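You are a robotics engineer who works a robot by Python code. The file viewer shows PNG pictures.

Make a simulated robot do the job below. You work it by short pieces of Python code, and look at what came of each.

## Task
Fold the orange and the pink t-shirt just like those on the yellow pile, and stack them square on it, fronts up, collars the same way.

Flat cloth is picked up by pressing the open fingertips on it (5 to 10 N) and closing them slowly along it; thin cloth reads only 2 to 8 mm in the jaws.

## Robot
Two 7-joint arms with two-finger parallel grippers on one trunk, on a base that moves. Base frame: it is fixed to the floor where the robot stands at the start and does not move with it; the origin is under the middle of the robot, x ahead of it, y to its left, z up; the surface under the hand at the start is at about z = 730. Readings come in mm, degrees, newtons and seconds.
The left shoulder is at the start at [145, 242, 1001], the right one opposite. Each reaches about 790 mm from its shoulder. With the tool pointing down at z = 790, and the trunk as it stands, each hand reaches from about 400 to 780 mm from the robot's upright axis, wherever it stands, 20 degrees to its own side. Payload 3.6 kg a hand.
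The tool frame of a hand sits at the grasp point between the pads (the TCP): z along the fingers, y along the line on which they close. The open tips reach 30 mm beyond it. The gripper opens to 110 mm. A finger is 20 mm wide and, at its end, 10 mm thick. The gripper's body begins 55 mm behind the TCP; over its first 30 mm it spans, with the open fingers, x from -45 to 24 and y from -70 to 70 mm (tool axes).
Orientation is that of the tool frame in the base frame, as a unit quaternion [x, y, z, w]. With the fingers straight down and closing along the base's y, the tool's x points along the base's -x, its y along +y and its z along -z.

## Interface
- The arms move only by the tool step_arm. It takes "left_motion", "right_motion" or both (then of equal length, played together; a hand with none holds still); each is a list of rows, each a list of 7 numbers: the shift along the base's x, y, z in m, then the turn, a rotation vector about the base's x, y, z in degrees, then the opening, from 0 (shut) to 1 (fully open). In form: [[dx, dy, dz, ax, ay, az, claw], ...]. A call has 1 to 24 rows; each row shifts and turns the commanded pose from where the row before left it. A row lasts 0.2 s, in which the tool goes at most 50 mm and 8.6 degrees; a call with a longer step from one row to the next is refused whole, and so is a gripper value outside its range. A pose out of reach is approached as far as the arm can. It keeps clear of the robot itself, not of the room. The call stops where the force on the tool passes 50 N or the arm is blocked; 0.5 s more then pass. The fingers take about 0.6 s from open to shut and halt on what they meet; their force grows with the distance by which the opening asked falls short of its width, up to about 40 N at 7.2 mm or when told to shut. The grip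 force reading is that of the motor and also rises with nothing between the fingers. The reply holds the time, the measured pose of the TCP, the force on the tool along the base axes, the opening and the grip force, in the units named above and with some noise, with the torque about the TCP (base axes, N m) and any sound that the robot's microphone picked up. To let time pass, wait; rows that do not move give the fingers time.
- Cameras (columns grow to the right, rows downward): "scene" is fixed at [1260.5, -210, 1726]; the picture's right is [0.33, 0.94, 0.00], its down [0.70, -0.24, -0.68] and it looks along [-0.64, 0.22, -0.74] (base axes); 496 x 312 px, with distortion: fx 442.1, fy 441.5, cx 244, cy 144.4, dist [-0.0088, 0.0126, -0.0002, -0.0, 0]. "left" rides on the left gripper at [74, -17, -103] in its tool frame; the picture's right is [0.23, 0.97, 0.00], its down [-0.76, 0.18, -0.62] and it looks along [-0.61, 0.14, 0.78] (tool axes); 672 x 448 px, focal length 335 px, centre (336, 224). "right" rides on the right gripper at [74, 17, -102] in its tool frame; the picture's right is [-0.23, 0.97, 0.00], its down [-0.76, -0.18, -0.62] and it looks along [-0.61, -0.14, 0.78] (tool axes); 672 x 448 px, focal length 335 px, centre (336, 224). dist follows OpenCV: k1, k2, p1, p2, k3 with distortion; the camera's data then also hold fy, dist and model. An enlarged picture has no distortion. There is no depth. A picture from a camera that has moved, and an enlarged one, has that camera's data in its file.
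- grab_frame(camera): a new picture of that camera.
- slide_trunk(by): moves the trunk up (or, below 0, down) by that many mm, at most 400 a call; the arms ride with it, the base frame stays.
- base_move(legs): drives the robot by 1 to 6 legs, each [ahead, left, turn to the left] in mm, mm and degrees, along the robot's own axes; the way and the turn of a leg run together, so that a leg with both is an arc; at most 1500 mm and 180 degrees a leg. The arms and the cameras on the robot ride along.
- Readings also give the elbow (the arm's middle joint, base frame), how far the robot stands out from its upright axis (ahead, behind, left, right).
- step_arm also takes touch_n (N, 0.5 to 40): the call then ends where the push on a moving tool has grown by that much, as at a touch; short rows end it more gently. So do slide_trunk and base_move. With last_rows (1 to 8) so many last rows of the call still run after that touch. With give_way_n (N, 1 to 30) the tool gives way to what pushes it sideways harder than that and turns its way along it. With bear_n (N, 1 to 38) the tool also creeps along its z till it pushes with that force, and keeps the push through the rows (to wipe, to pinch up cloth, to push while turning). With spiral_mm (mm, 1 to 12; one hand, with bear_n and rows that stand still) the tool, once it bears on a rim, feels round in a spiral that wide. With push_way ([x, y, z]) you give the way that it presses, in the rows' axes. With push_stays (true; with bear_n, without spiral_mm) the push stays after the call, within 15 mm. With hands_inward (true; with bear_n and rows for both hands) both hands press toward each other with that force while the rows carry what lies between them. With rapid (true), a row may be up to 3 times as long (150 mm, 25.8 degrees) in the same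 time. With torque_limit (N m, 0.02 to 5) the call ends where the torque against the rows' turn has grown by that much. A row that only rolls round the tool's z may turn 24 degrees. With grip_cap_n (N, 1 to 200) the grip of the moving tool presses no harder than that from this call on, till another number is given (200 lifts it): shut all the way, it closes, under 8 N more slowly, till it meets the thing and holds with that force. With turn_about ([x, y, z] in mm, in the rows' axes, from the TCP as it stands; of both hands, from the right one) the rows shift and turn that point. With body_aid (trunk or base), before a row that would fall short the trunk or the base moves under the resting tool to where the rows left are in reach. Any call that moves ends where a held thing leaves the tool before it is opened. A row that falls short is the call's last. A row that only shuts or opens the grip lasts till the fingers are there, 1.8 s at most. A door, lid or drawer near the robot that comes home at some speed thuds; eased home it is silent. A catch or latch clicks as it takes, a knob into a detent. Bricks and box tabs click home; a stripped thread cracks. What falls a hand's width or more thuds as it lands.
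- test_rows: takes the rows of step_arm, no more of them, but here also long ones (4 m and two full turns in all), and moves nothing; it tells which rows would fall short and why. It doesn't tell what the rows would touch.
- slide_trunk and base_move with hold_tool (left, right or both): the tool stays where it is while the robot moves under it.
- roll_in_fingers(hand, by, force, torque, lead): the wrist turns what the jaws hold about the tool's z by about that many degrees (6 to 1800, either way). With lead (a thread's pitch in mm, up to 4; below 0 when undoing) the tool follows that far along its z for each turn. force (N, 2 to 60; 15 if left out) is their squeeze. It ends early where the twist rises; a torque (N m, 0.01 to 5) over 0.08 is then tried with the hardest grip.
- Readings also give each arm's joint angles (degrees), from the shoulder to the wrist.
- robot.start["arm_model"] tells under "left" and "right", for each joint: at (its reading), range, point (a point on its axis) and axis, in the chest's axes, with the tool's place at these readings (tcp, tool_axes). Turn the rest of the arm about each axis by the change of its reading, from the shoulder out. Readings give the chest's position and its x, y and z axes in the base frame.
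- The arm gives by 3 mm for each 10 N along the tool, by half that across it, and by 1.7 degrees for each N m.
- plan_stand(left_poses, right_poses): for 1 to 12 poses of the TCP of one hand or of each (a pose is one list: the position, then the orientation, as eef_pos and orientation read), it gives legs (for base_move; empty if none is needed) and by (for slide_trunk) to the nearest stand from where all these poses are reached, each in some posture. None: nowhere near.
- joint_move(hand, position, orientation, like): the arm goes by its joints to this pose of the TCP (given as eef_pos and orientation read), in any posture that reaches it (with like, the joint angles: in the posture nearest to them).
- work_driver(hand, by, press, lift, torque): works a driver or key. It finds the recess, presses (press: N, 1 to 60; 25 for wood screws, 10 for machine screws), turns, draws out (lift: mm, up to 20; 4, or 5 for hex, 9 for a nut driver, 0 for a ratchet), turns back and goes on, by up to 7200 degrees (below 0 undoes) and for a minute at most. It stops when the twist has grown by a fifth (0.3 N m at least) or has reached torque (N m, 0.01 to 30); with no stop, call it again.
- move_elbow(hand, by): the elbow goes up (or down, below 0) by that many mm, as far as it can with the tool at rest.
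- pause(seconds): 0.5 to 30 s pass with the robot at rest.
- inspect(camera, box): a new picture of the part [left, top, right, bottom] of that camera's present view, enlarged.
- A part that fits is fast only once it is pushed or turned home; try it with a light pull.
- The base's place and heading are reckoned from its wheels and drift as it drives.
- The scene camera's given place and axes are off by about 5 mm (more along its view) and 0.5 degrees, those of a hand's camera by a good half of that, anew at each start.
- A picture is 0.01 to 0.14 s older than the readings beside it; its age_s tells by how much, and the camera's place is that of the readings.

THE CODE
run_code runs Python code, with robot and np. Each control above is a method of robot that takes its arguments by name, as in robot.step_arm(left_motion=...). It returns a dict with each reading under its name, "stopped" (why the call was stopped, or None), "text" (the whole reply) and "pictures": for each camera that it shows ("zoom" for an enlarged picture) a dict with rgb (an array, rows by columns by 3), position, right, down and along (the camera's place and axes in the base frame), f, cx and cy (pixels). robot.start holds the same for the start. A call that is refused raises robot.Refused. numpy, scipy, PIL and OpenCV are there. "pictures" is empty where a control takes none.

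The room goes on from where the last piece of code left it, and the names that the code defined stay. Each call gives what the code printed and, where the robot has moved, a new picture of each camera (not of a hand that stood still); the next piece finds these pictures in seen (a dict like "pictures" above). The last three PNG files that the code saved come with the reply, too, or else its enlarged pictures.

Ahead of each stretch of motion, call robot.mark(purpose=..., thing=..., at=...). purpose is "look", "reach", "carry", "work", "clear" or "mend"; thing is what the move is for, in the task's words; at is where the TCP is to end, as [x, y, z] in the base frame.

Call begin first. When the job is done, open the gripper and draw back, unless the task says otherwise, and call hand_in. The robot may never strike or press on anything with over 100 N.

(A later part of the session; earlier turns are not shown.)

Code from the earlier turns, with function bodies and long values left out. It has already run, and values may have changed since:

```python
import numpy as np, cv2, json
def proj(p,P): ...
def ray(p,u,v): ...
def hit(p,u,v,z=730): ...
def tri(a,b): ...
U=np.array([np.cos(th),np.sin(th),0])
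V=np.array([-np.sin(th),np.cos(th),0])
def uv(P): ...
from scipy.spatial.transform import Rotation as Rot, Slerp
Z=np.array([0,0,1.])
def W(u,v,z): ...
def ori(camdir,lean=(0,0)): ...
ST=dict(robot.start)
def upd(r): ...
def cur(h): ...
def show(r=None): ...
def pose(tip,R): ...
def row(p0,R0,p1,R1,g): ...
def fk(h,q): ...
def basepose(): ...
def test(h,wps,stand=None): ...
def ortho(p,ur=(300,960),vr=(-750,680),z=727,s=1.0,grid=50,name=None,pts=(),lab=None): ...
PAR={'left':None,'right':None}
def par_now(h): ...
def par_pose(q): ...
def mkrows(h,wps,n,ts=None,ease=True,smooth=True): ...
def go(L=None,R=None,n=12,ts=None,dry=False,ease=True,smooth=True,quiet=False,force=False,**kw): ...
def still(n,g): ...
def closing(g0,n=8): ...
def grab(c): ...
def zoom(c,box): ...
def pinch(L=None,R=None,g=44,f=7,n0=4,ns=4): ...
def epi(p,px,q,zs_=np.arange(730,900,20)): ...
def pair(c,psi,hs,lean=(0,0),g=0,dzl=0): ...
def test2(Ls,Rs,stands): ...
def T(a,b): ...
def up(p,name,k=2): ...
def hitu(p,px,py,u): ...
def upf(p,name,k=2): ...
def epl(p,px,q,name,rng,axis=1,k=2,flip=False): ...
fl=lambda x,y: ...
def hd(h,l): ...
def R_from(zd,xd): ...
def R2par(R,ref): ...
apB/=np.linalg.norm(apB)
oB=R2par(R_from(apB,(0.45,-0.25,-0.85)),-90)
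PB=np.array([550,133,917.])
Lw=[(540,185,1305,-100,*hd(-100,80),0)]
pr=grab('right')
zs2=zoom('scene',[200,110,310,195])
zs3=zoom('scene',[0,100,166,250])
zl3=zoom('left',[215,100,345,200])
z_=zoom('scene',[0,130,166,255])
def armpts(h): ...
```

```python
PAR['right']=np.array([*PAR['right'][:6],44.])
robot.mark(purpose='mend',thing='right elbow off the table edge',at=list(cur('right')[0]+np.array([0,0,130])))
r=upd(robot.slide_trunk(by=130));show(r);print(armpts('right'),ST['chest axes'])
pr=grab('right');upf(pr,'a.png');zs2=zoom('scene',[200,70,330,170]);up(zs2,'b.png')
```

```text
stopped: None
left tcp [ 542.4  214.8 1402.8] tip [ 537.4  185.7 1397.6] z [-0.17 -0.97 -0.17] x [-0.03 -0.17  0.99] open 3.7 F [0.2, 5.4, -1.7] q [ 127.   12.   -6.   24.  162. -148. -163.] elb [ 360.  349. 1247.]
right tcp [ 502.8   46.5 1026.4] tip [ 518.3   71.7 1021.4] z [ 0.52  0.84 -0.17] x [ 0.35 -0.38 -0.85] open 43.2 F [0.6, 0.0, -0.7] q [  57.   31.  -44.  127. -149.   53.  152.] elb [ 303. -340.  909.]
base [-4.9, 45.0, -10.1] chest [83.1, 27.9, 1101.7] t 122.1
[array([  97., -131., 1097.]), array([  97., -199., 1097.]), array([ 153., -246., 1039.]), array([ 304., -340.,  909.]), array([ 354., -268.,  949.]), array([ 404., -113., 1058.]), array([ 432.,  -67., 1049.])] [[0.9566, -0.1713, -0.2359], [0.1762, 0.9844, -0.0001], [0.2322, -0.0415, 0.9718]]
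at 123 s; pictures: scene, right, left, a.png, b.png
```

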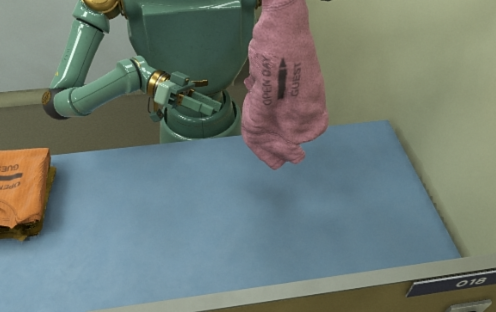

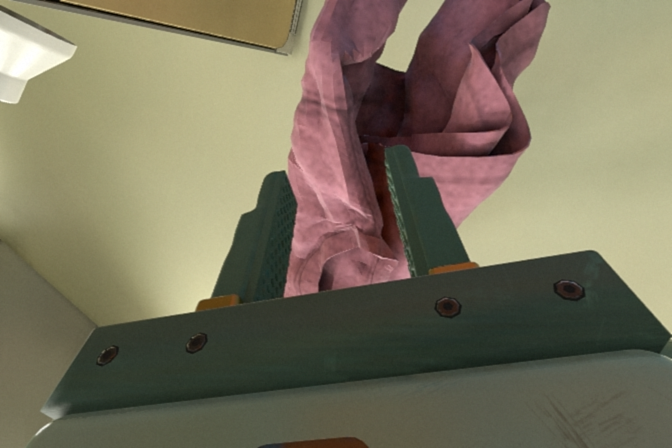

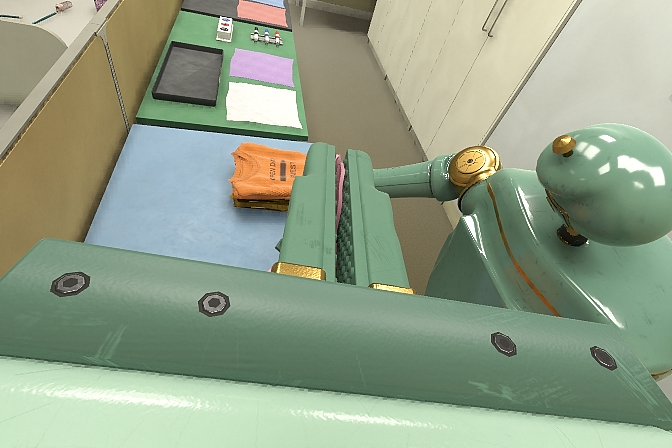

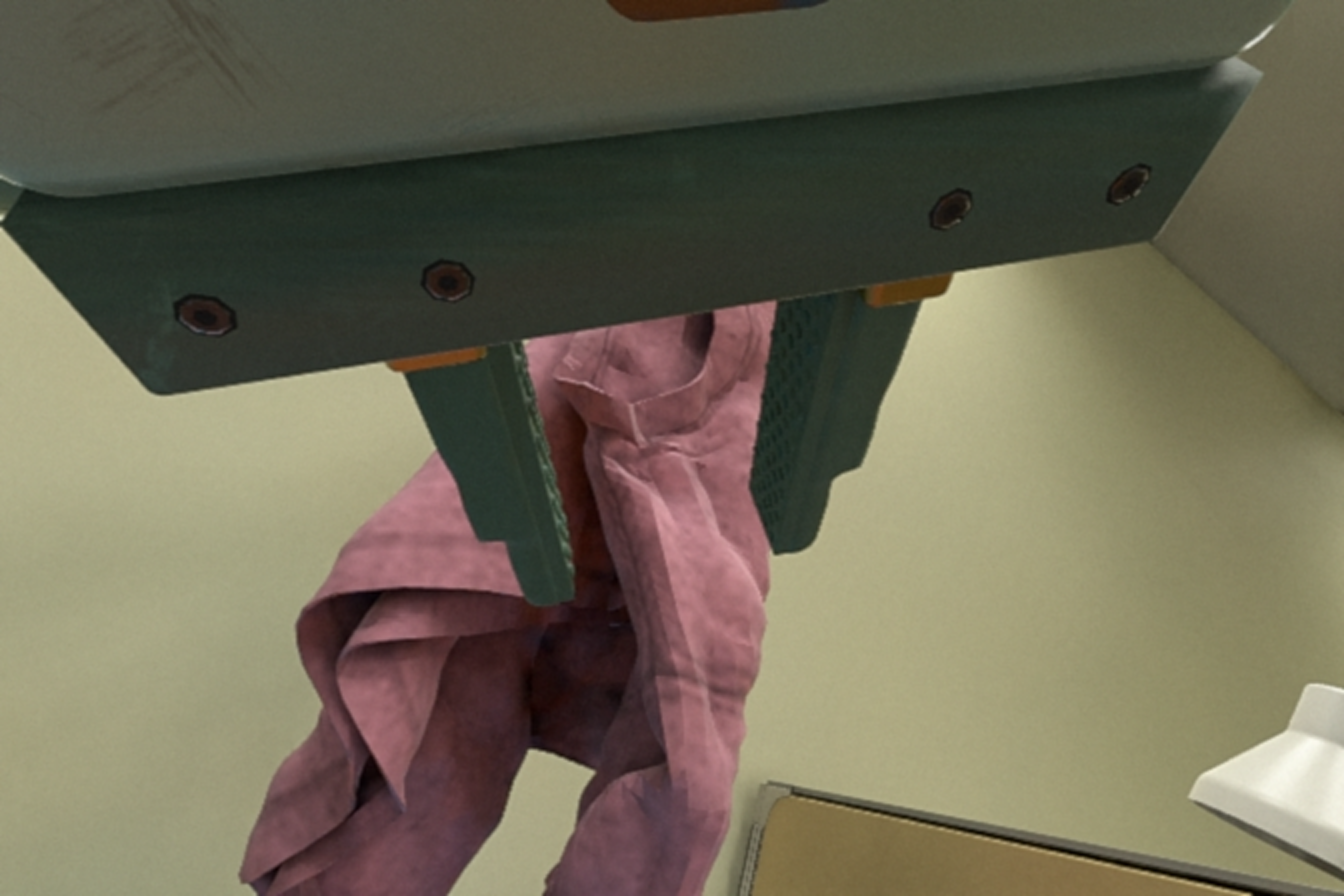

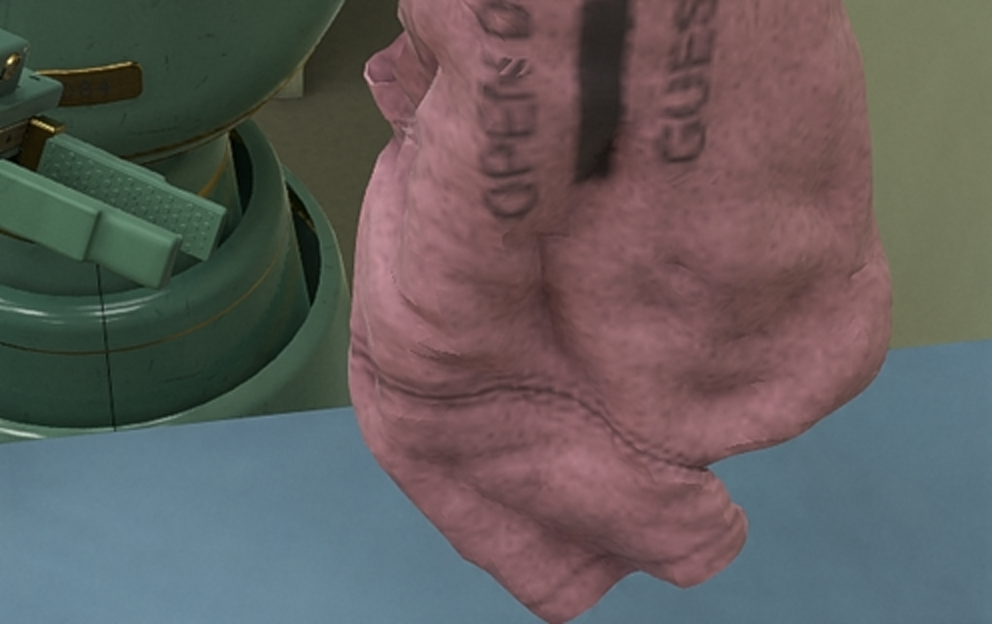

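```python
XB,e=T((pr,*fl(662,678)),(zs2,176,169));print(XB,e)
p,R=cur('right');M=R.as_matrix()
def intool(h,X):
    p,R=cur(h);return (R.as_matrix().T@(W(*X)-p)).round()
print('B in tool',intool('right',XB))
XC,e=T((pr,*fl(590,432)),(zs2,197,68));print(XC,e,intool('right',XC))
for px in [(662,678),(620,560),(755,660),(635,660)]:
    d=ray(pr,*fl(*px));o=pr['position']
    print(px,[intool('right',uv(o+d*(t-(o-p)@M[:,2])/(d@M[:,2]))).tolist() for t in (90,100,120)])
```

```text
[ 554.  132. 1004.] 2.5
B in tool [  4.   4. 102.]
[ 512.  151. 1071.] 8.1 [-75.  11.  85.]
(662, 678) [[6.0, 5.0, 90.0], [3.0, 4.0, 100.0], [-4.0, 3.0, 120.0]]
(620, 560) [[-34.0, 10.0, 90.0], [-40.0, 10.0, 100.0], [-51.0, 9.0, 120.0]]
(755, 660) [[7.0, -23.0, 90.0], [4.0, -25.0, 100.0], [-3.0, -29.0, 120.0]]
(635, 660) [[-1.0, 12.0, 90.0], [-5.0, 11.0, 100.0], [-12.0, 11.0, 120.0]]
at 123 s; pictures: none, as the robot has not moved
```

```python
q=par_now('right');d=uv(M@np.array([-3,1,96.]))
robot.mark(purpose='reach',thing='pink t-shirt shoulder',at=list(p+M@np.array([-3,1,96.])))
r=go(R=[(*(q[:3]+d),*q[3:6],48)],n=8)
upf(grab('right'),'a.png')
r=upd(robot.step_arm(right_motion=closing(48,5)));PAR['right'][6]=0;show(r)
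upf(grab('right'),'b.png')
```

```text
stopped: None
left tcp [ 539.8  214.2 1404.4] tip [ 534.7  185.  1399.2] z [-0.17 -0.97 -0.17] x [-0.03 -0.17  0.99] open 3.7 F [0.1, 5.4, -2.0] q [ 127.   12.   -6.   24.  162. -148. -162.] elb [ 359.  349. 1246.]
right tcp [ 549.3  127.9 1014.5] tip [ 564.8  153.1 1009.6] z [ 0.52  0.84 -0.16] x [ 0.35 -0.38 -0.85] open 49.3 F [0.5, 0.3, -0.7] q [  61.   15.  -49.  109. -154.   51.  148.] elb [ 335. -255.  902.]
base [-5.0, 45.0, -10.1] chest [81.8, 28.1, 1101.7] t 124.7
stopped: None
left tcp [ 539.8  214.2 1404.5] tip [ 534.7  185.1 1399.4] z [-0.17 -0.97 -0.17] x [-0.03 -0.17  0.99] open 3.7 F [0.2, 5.4, -2.1] q [ 127.   12.   -6.   24.  162. -148. -162.] elb [ 359.  349. 1246.]
right tcp [ 549.3  127.9 1013.6] tip [ 564.8  153.1 1008.7] z [ 0.52  0.84 -0.16] x [ 0.35 -0.38 -0.85] open 2.4 F [0.5, 0.3, -0.6] q [  61.   15.  -49.  109. -154.   51.  148.] elb [ 335. -255.  902.]
base [-5.0, 45.0, -10.1] chest [81.8, 28.2, 1101.7] t 127.2
at 127 s; pictures: scene, right, a.png, b.png
```

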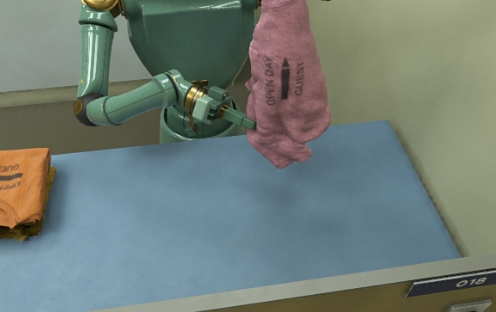

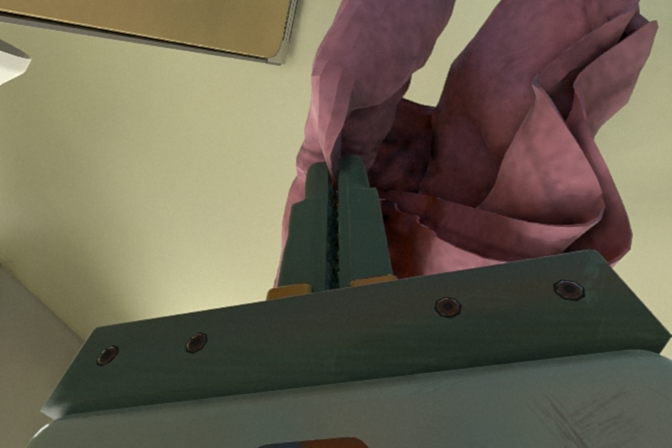

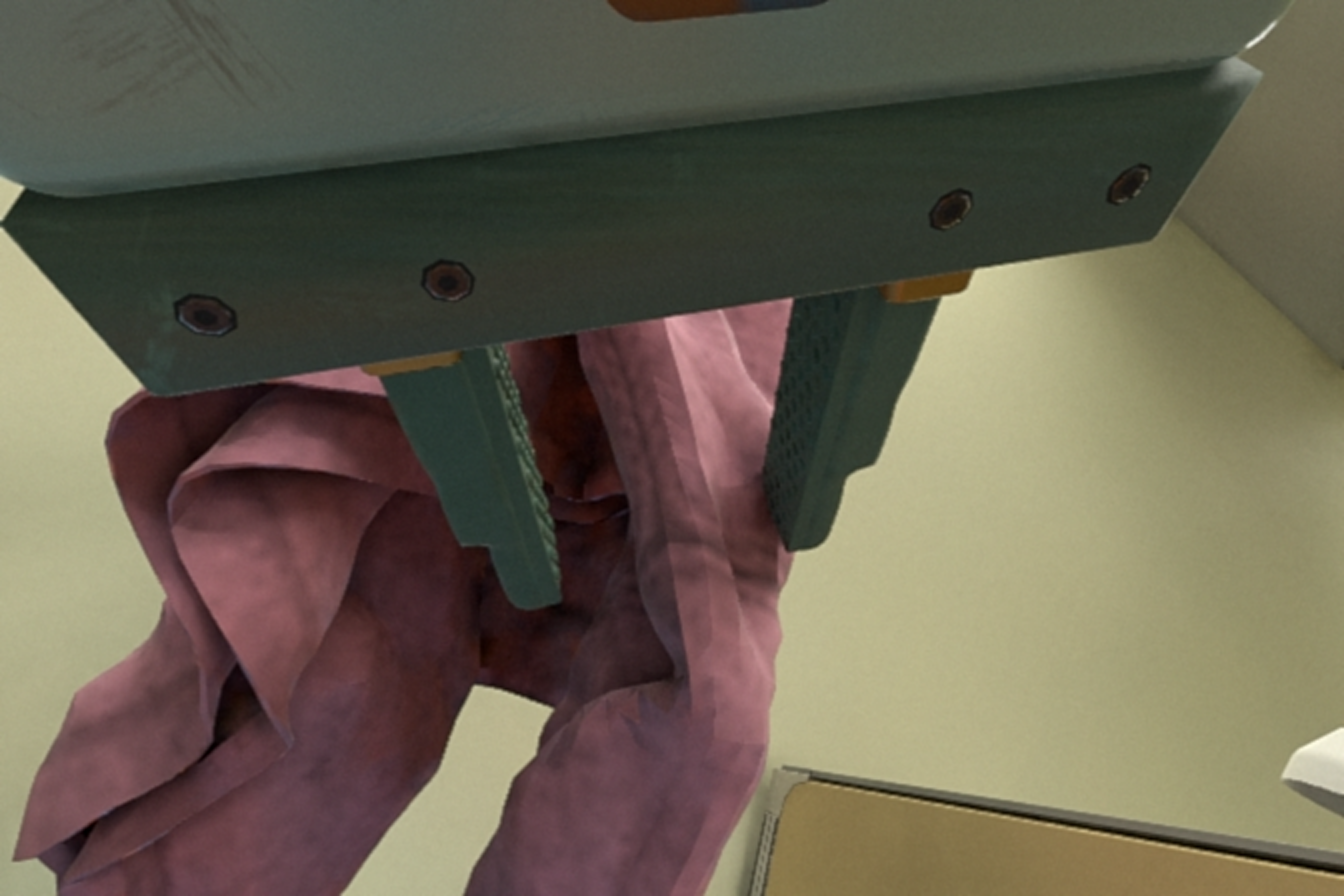

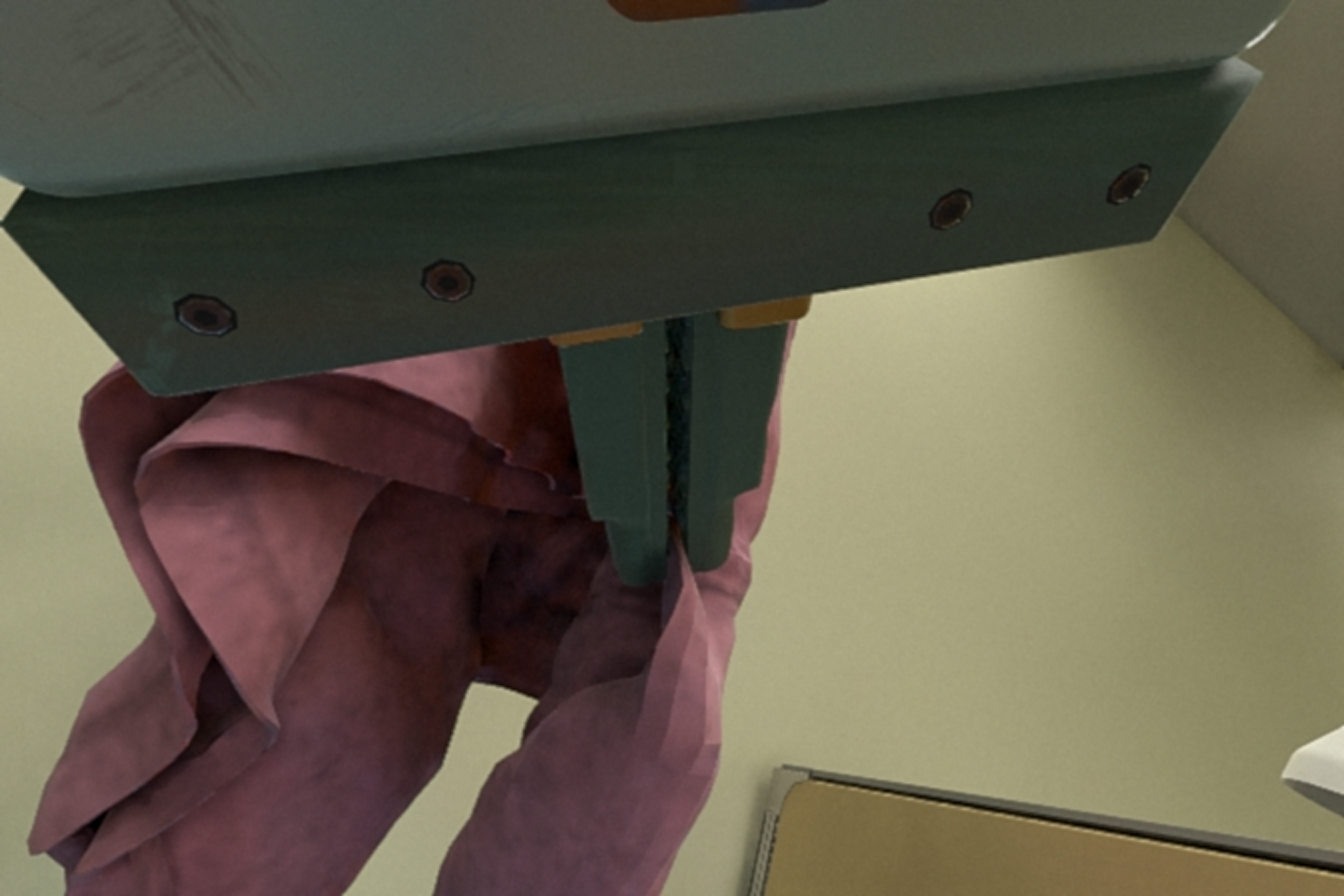

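```python
print(par_now('left'),par_now('right'))
Lw=[(520,250,1360,-95,*hd(-95,78),0),(510,300,1250,-90,*hd(-90,72),0),(505,270,1130,-90,*hd(-90,70),0),(505,200,1040,-90,*hd(-90,70),0)]
Rw=[(545,40,1050,-92,40,60,0),(520,-65,1180,-90,32,45,0),(505,-70,1275,-90,28,36,0),(500,-40,1310,-90,25,35,0)]
go(L=Lw,R=Rw,n=24,ts=[.25,.55,.8,1],dry=True)
```

```text
[ 534.71291567  185.13595192 1399.35551963 -100.05168984  -13.80960996
  -78.92695817    0.        ] [ 564.81317869  153.11365762 1008.67731415  -91.53477796   42.22271488
   68.60361151    0.        ]
[(np.float64(26.6), np.float64(1.4)), (np.float64(29.6), np.float64(2.8))] left hand would fall short: row 4, 5, 6, 7, 8, 9, 10, 11, 13 (row 4: joint 5 at its end (1 is at the shoulder); short by 13.0 mm and 1.0 degrees; another posture of the arm reaches the last pose; with body_aid the robot looks for a place from which the rows are in reach)
at 127 s; pictures: scene
```

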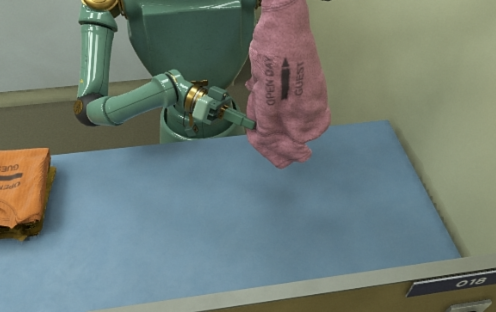

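```python
Lw=[(525,250,1355,-78,*hd(-78,78),0),(515,300,1250,-62,*hd(-62,74),0),(510,270,1130,-60,*hd(-60,72),0),(510,200,1040,-60,*hd(-60,72),0)]
go(L=Lw,R=Rw,n=24,ts=[.25,.55,.8,1],dry=True)
robot.mark(purpose='work',thing='pink t-shirt',at=list(W(488,-56,1332)))
r=go(L=Lw,R=Rw,n=24,ts=[.25,.55,.8,1])
up(zoom('scene',[150,0,380,170]),'b.png')
```

```text
[(np.float64(26.6), np.float64(4.4)), (np.float64(29.6), np.float64(2.8))] every row is in reach
stopped: None
left tcp [ 495.   224.  1049.5] tip [ 509.2  199.1 1040.5] z [ 0.47 -0.83 -0.3 ] x [ 0.15 -0.26  0.95] open 3.7 F [-0.6, 1.9, 2.0] q [  46.    6.   16.  125.  119. -133. -154.] elb [281. 327. 852.]
right tcp [ 488.6  -55.6 1331.4] tip [ 500.8  -39.2 1309.5] z [ 0.4   0.55 -0.73] x [ 0.13 -0.83 -0.55] open 2.7 F [1.1, 2.2, -4.2] q [ 132.   29.  -55.   82. -117.  120.  117.] elb [ 340. -329. 1247.]
base [-5.0, 45.0, -10.1] chest [81.6, 28.1, 1102.1] t 132.4
at 132 s; pictures: scene, right, left, b.png
```

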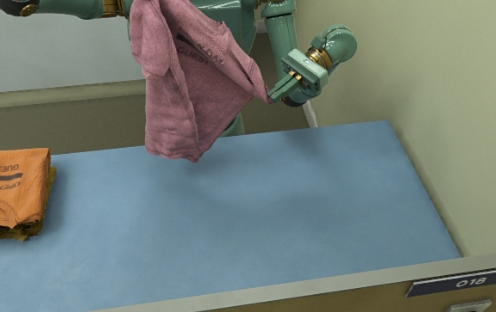

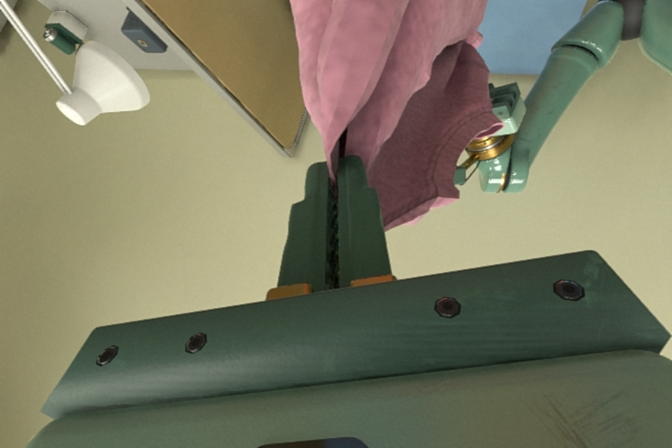

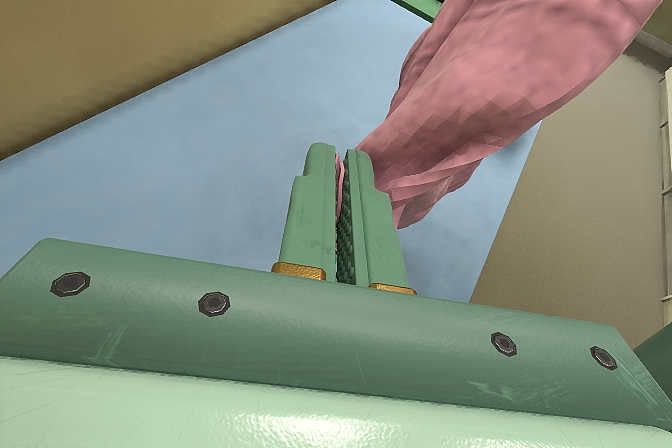

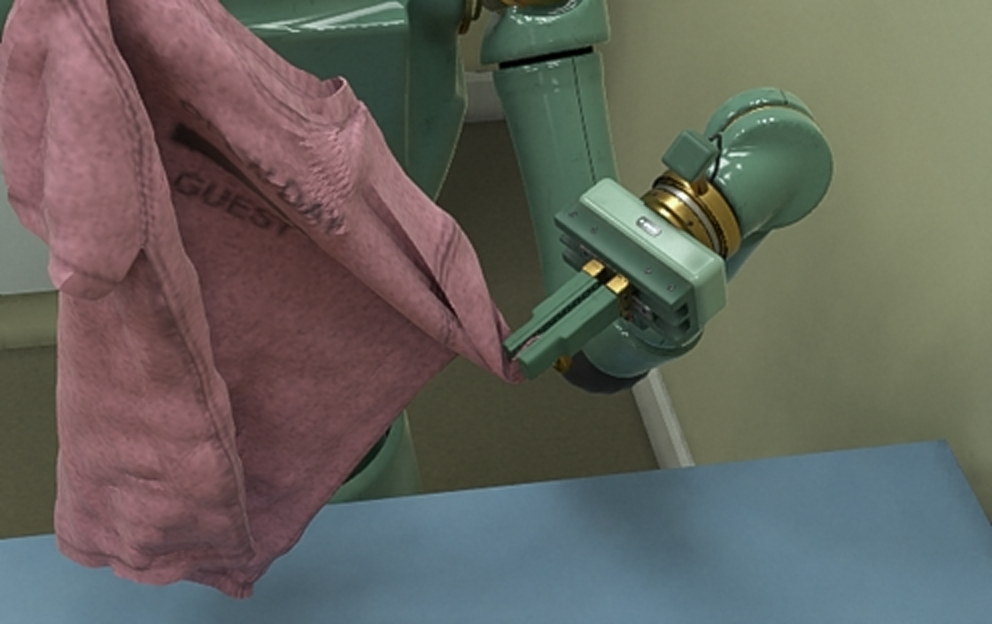

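```python
robot.mark(purpose='clear',thing='pink t-shirt sleeve',at=list(W(480,255,1085)))
r=go(L=[(510,200,1041,-60,*hd(-60,72),30),(495,232,1075,-60,*hd(-60,72),44)],n=7,ts=[.45,1])
r=upd(robot.pause(seconds=1.5))
pl=grab('left');zs=zoom('scene',[110,0,300,175]);up(zs,'b.png')
```

```text
stopped: None
left tcp [ 480.7  257.1 1083.3] tip [ 495.   232.6 1073.6] z [ 0.47 -0.82 -0.32] x [ 0.16 -0.28  0.95] open 44.2 F [0.0, 4.0, -0.7] q [  50.   17.   16.  125.  127. -130. -148.] elb [289. 384. 875.]
right tcp [ 488.5  -56.5 1332.5] tip [ 500.4  -39.9 1310.5] z [ 0.4   0.55 -0.73] x [ 0.13 -0.82 -0.55] open 2.7 F [0.4, 0.1, -1.2] q [ 132.   29.  -55.   82. -117.  120.  117.] elb [ 339. -329. 1247.]
base [-5.0, 45.0, -10.2] chest [81.6, 28.1, 1102.1] t 134.8
at 136 s; pictures: scene, left, b.png
```

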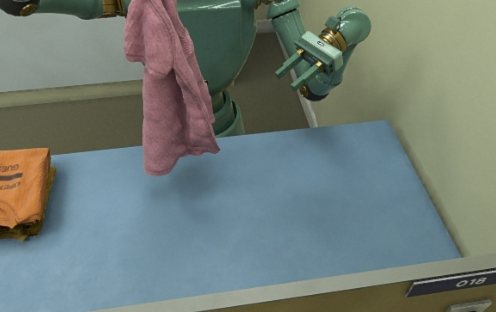

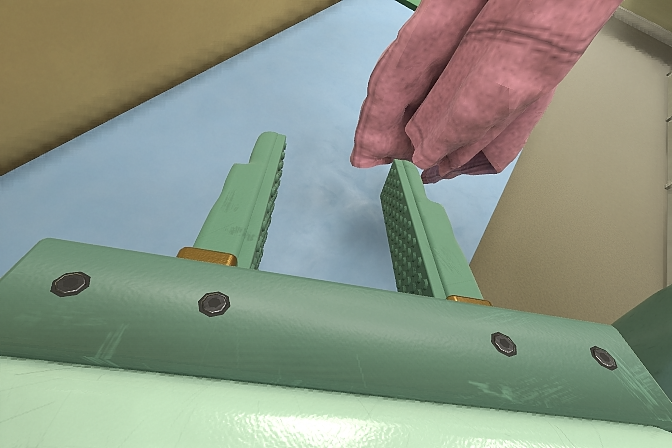

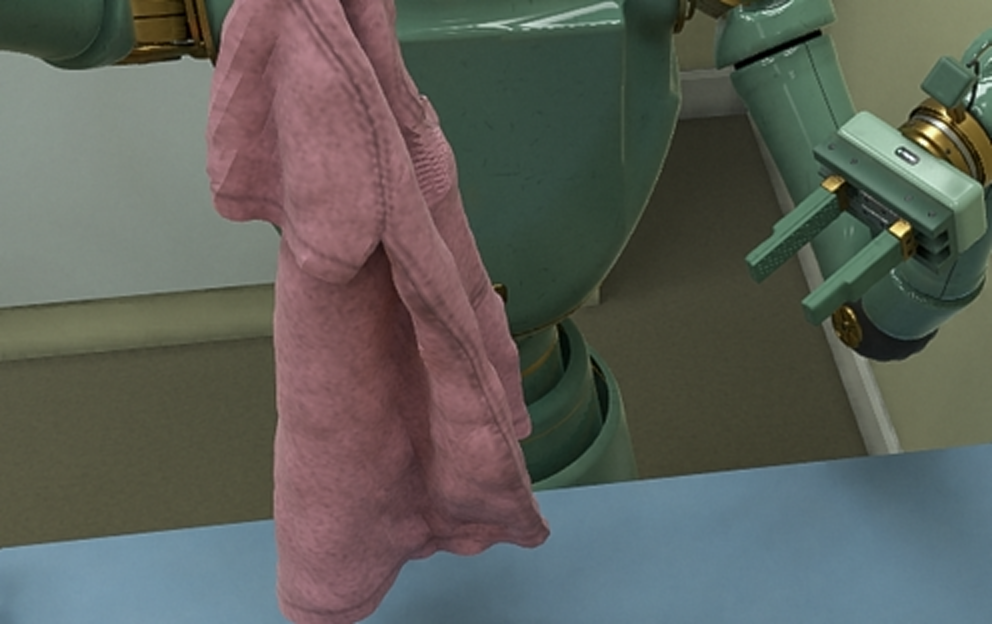

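```python
zl=zoom('left',[340,0,640,200]);up(zl,'a.png')
zs=zoom('scene',[160,25,250,165]);up(zs,'b.png')
epl(pl,[(470,28),(520,33),(583,52),(425,168)],zs,'c.png',range(-60,120,10))
```

```text
at 139 s; pictures: a.png, b.png, c.png
```

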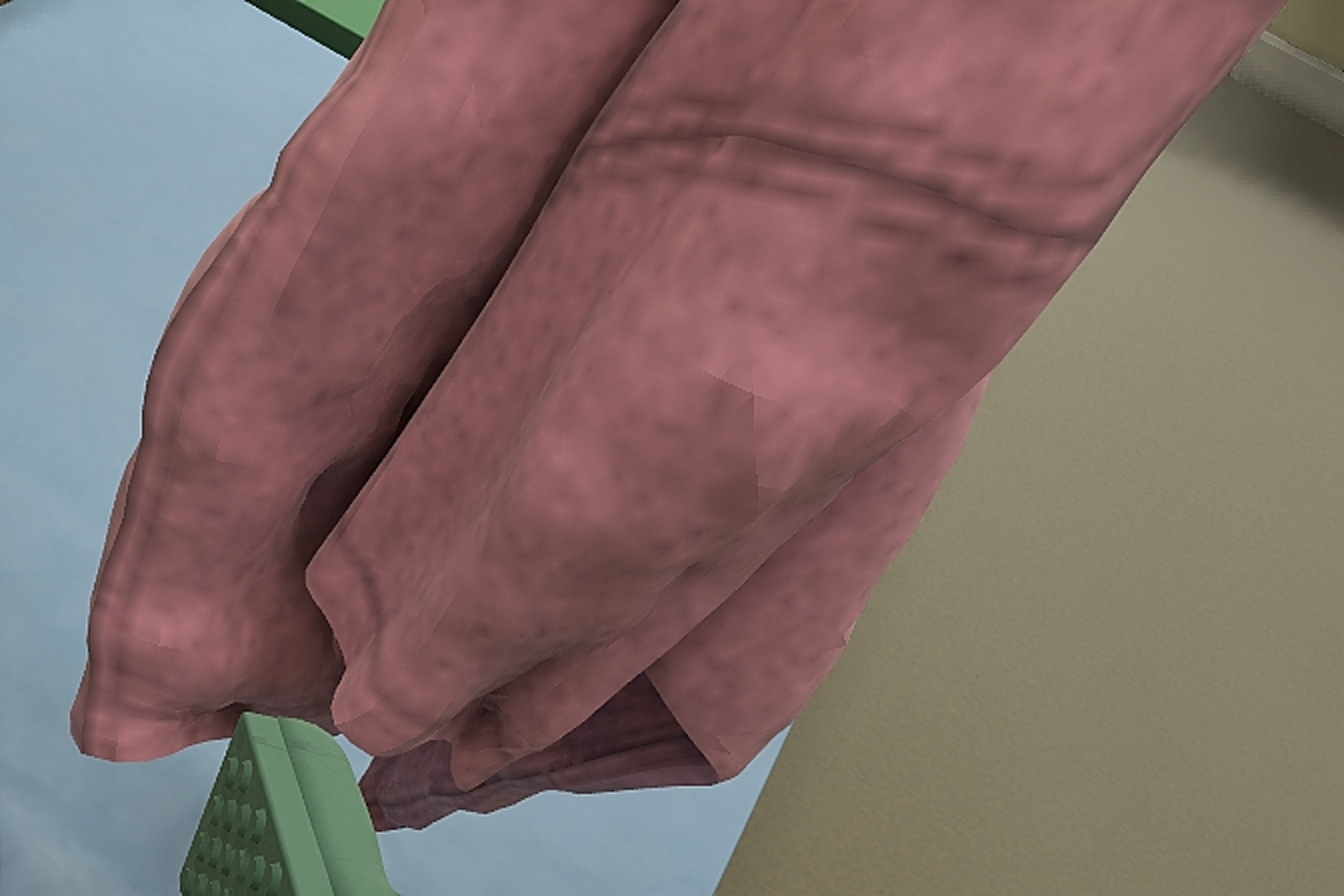

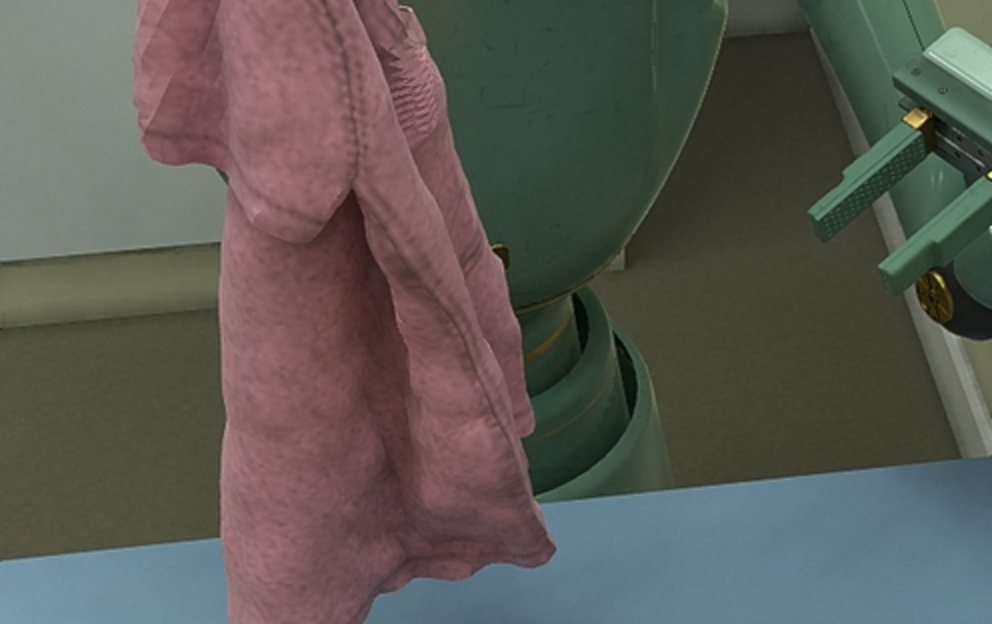

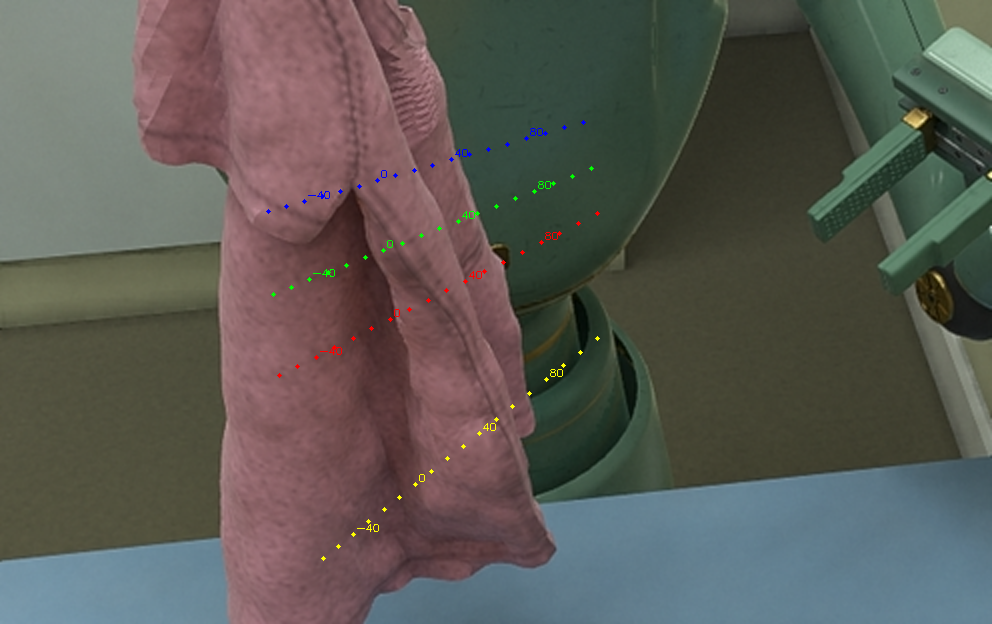

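```python
for px,vs in [((583,52),(20,35,50)),((505,30),(40,50,60)),((470,32),(30,45,55)),((625,0),(20,35,50))]:
    d=ray(pl,*px);o=pl['position'];print(px,[uv(o+d*(t-o@V)/(d@V)).round().tolist() for t in vs])
def rotpar(q,deg,tip):
    c,s=np.cos(np.radians(deg)),np.sin(np.radians(deg))
    return (*tip,q[3]+deg,c*q[4]-s*q[5],s*q[4]+c*q[5],q[6])
qR=par_now('right')
for deg in (-30,-45,-60):
    go(R=[rotpar(qR,deg,(590,-10,1320))],n=12,dry=True)
for cd in (-130,-145,-155):
    go(R=[(560,-10,1310,cd,35,10,0)],n=12,dry=True)
```

```text
(583, 52) [[422.0, 20.0, 1089.0], [423.0, 35.0, 1094.0], [425.0, 50.0, 1098.0]]
(505, 30) [[476.0, 40.0, 1085.0], [476.0, 50.0, 1088.0], [475.0, 60.0, 1092.0]]
(470, 32) [[499.0, 30.0, 1069.0], [497.0, 45.0, 1075.0], [496.0, 55.0, 1079.0]]
(625, 0) [[423.0, 20.0, 1123.0], [425.0, 35.0, 1126.0], [426.0, 50.0, 1129.0]]
[(np.float64(8.8), np.float64(2.9))] every row is in reach
[(np.float64(9.0), np.float64(4.4))] every row is in reach
[(np.float64(9.2), np.float64(5.9))] every row is in reach
[(np.float64(6.6), np.float64(3.9))] every row is in reach
[(np.float64(6.6), np.float64(5.1))] every row is in reach
[(np.float64(6.6), np.float64(6.0))] every row is in reach
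at 139 s; pictures: scene
```

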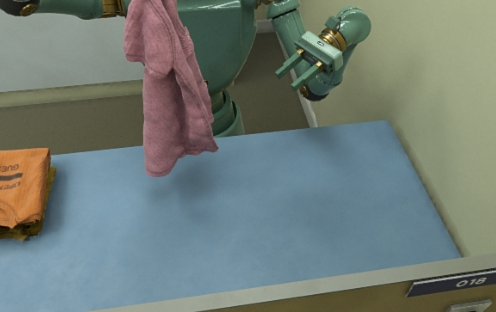

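```python
Rw=[rotpar(qR,-60,(570,-30,1305))]
Lw=[(505,150,1088,139,*hd(-41,82),48)]
go(L=Lw,R=Rw,n=16,dry=True)
robot.mark(purpose='reach',thing='pink t-shirt shoulder',at=list(W(580,80,1090)))
r=go(L=Lw,R=Rw,n=16,rapid=True)
r=upd(robot.pause(seconds=1.0))
pl=grab('left');upf(pl,'a.png');zs=zoom('scene',[150,0,300,180]);up(zs,'b.png')
```

```text
[(np.float64(6.2), np.float64(12.9)), (np.float64(4.9), np.float64(4.3))] every row is in reach
stopped: None
left tcp [ 482.3  168.7 1092.6] tip [ 504.6  149.2 1088.3] z [ 0.75 -0.65 -0.14] x [-0.11  0.09 -0.99] open 47.3 F [1.5, 3.5, -0.4] q [  43.    4.   -1.  142.   78. -108.   32.] elb [268. 310. 840.]
right tcp [ 549.8  -28.3 1327.3] tip [ 570.2  -30.3 1305.3] z [ 0.68 -0.06 -0.73] x [-0.65 -0.52 -0.55] open 2.7 F [-0.1, 0.3, -1.2] q [ 145.   13.  -78.   70. -145.  131.  158.] elb [ 325. -239. 1308.]
base [-5.0, 45.0, -10.1] chest [81.6, 28.1, 1102.1] t 142.6
at 144 s; pictures: scene, right, left, a.png, b.png
```

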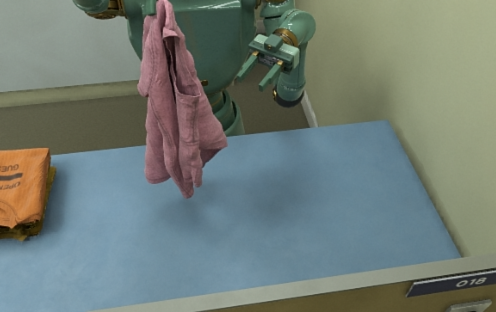

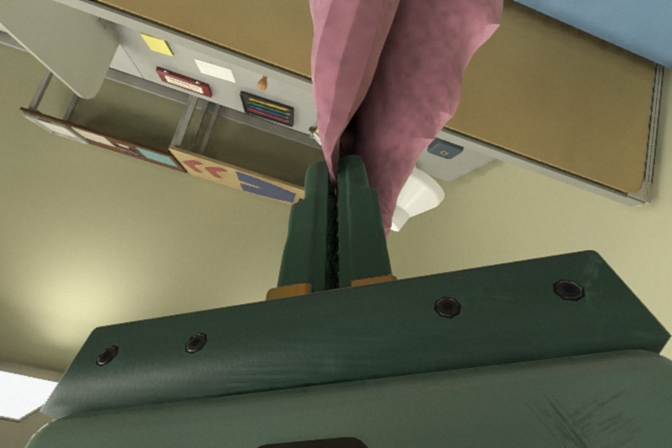

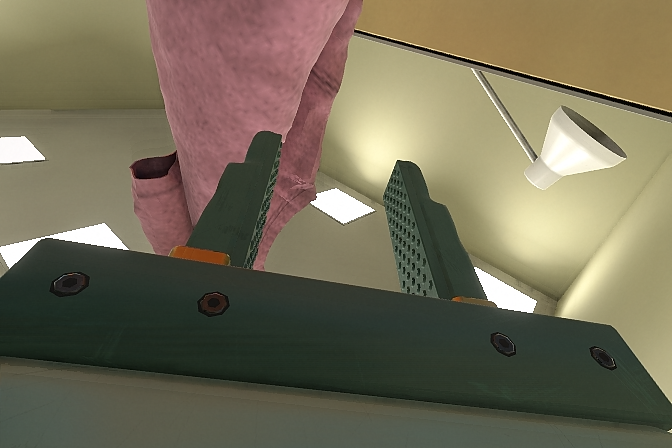

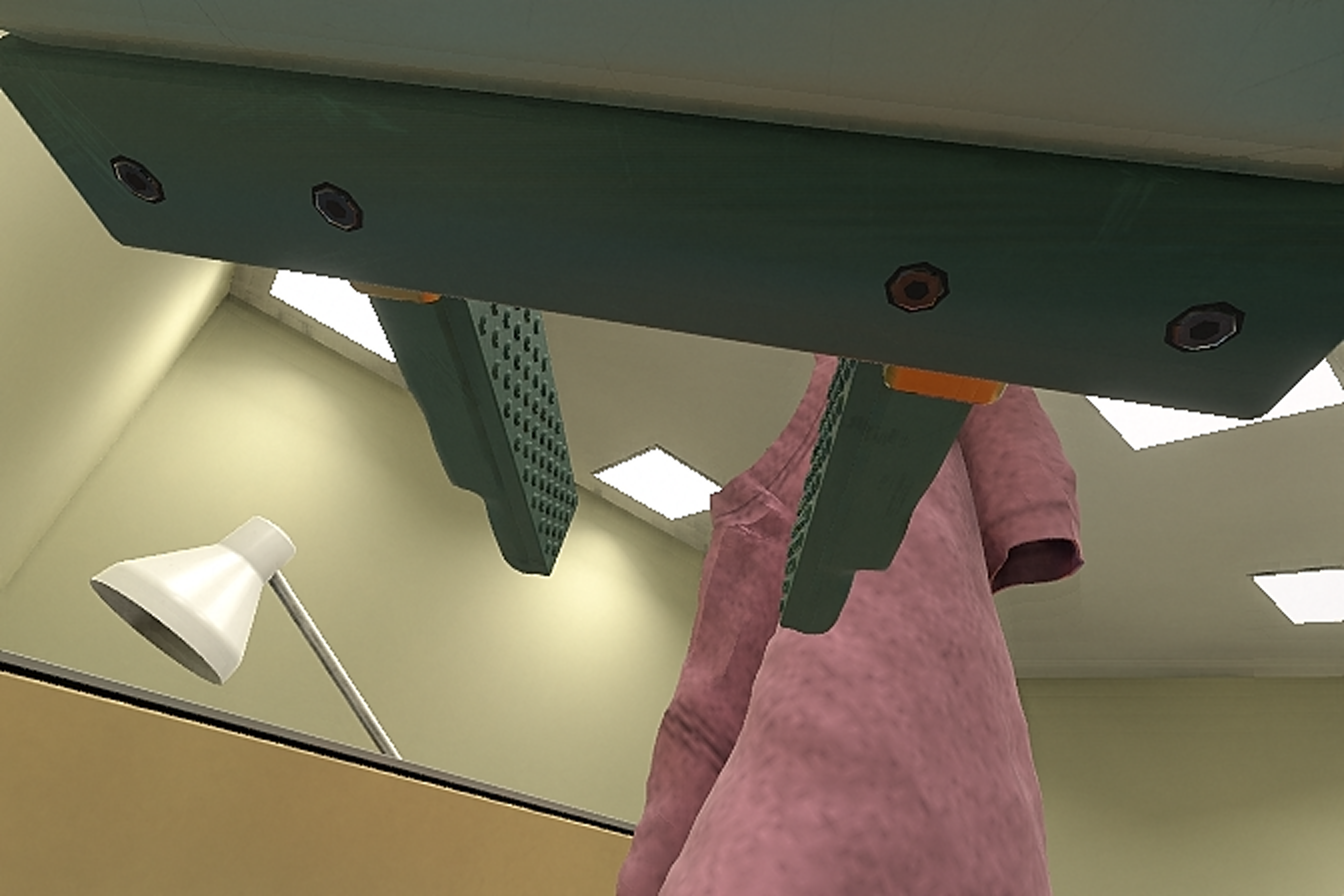

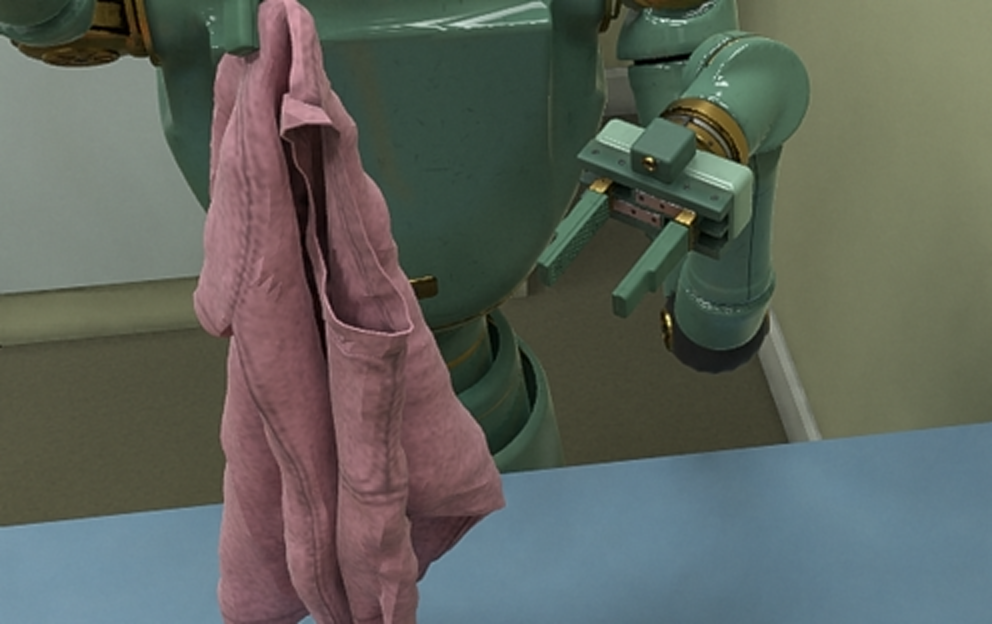

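```python
zl=zoom('left',[250,20,390,230]);upf(zl,'a.png')
zs=zoom('scene',[165,85,240,170]);up(zs,'b.png')
pts=[fl(668,706),fl(700,735),fl(730,757),fl(712,495),fl(785,515)]
epl(pl,pts,zs,'c.png',range(-60,120,10))
for p_ in pts:
    d=ray(pl,*p_);o=pl['position'];print([uv(o+d*(t-o@V)/(d@V)).round().tolist() for t in (0,20,40,60)])
```

```text
[[693.0, -0.0, 1093.0], [666.0, 20.0, 1088.0], [639.0, 40.0, 1083.0], [613.0, 60.0, 1078.0]]
[[662.0, -0.0, 1080.0], [638.0, 20.0, 1076.0], [614.0, 40.0, 1072.0], [590.0, 60.0, 1068.0]]
[[638.0, -0.0, 1072.0], [616.0, 20.0, 1068.0], [594.0, 40.0, 1065.0], [572.0, 60.0, 1062.0]]
[[696.0, 0.0, 1224.0], [669.0, 20.0, 1207.0], [642.0, 40.0, 1191.0], [615.0, 60.0, 1174.0]]
[[627.0, 0.0, 1195.0], [606.0, 20.0, 1181.0], [585.0, 40.0, 1167.0], [564.0, 60.0, 1153.0]]
at 146 s; pictures: a.png, b.png, c.png
```

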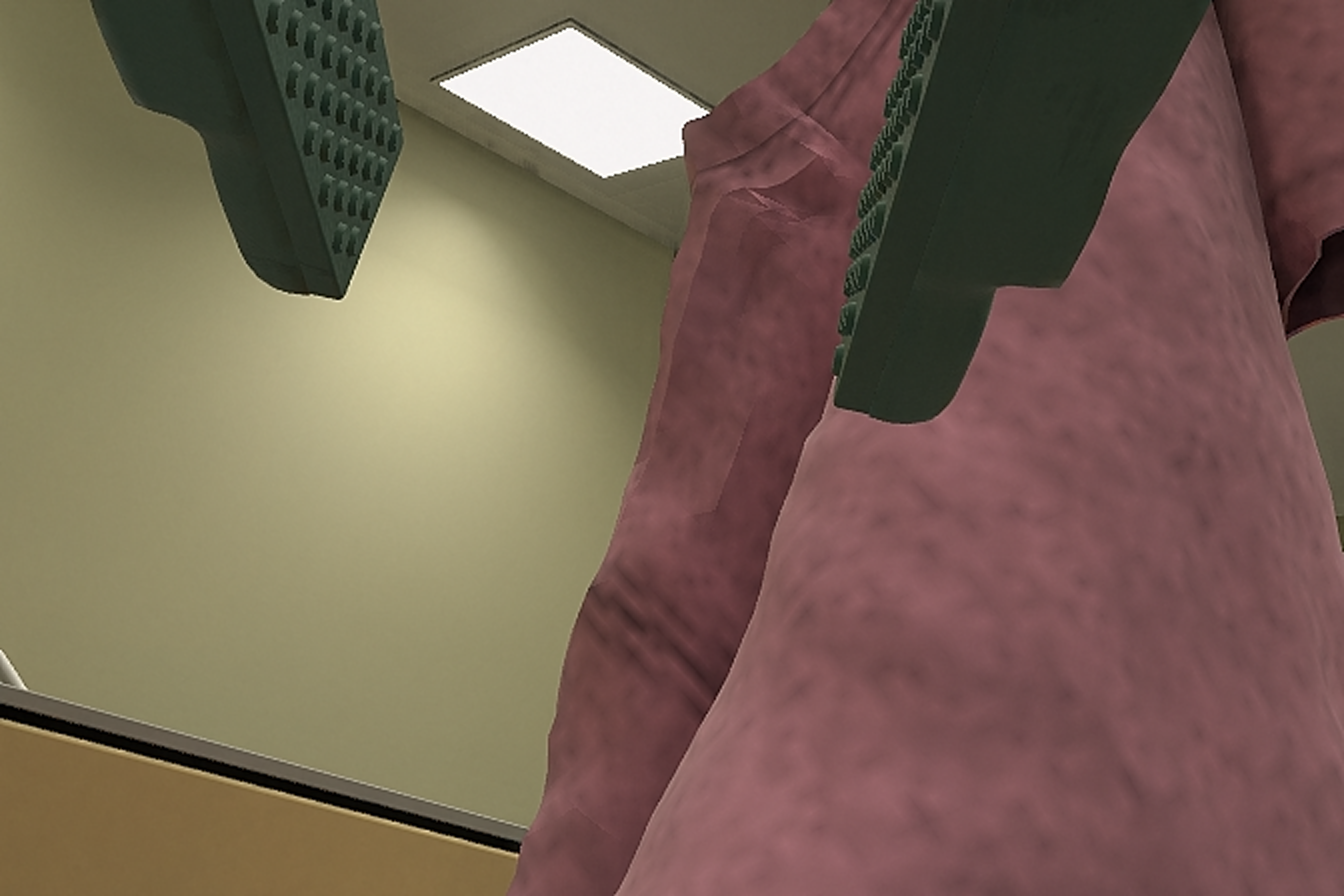

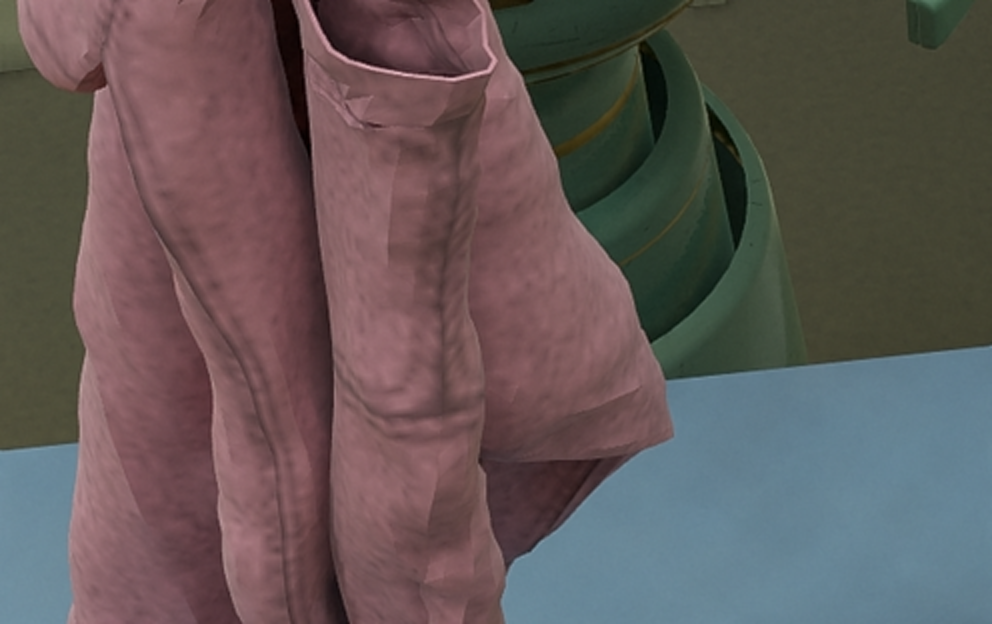

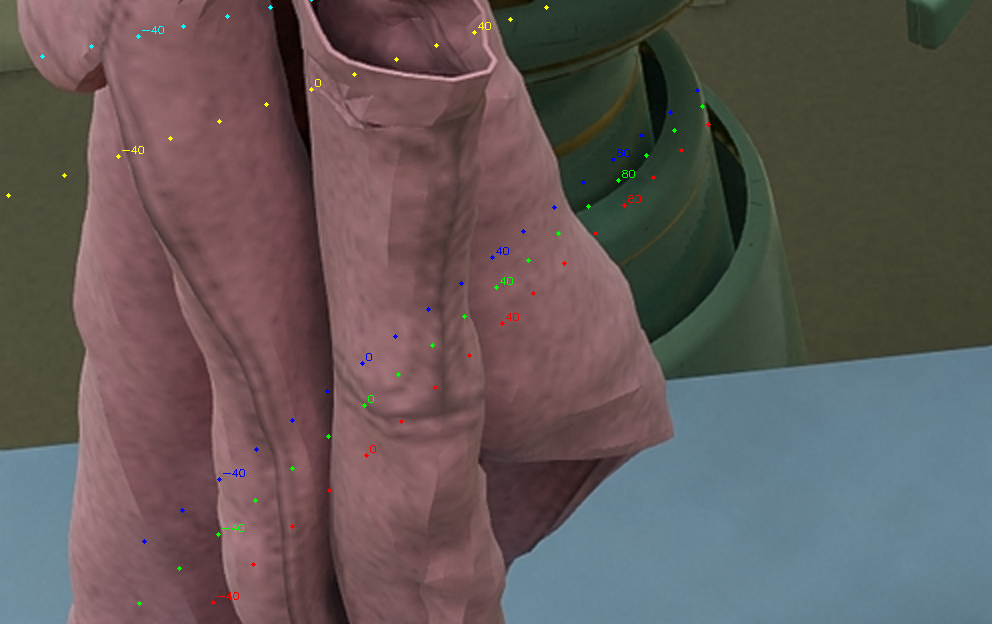

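```python
Rw=[(575,-30,1295,-95,*hd(35,44),0),(580,-30,1285,-42,*hd(72,45),0)]
Lw=[(465,150,1072,122,*hd(-58,80),48)]
go(L=Lw,R=Rw,n=18,dry=True)
robot.mark(purpose='mend',thing='pink t-shirt shoulder',at=list(W(573,-50,1306)))
r=go(L=Lw,R=Rw,n=18)
r=upd(robot.pause(seconds=1.0))
pl=grab('left');zs=zoom('scene',[150,0,300,180]);upf(pl,'a.png');up(zs,'b.png')
```

```text
[(np.float64(2.3), np.float64(1.0)), (np.float64(2.7), np.float64(6.3))] every row is in reach
stopped: None
left tcp [ 450.2  175.9 1076.6] tip [ 465.8  150.9 1071.3] z [ 0.52 -0.83 -0.18] x [-0.1   0.15 -0.98] open 47.3 F [0.6, 4.2, -0.7] q [  40.   13.    5.  140.  103. -106.   25.] elb [253. 359. 839.]
right tcp [ 574.1  -49.6 1305.5] tip [ 580.7  -29.3 1284.4] z [ 0.22  0.68 -0.7 ] x [ 0.78 -0.55 -0.29] open 2.4 F [0.6, 0.4, -1.1] q [ 129.   23.  -62.   58. -105.  114.   56.] elb [ 360. -294. 1238.]
base [-5.0, 45.0, -10.1] chest [81.7, 28.2, 1102.1] t 149.7
at 151 s; pictures: scene, right, left, a.png, b.png
```

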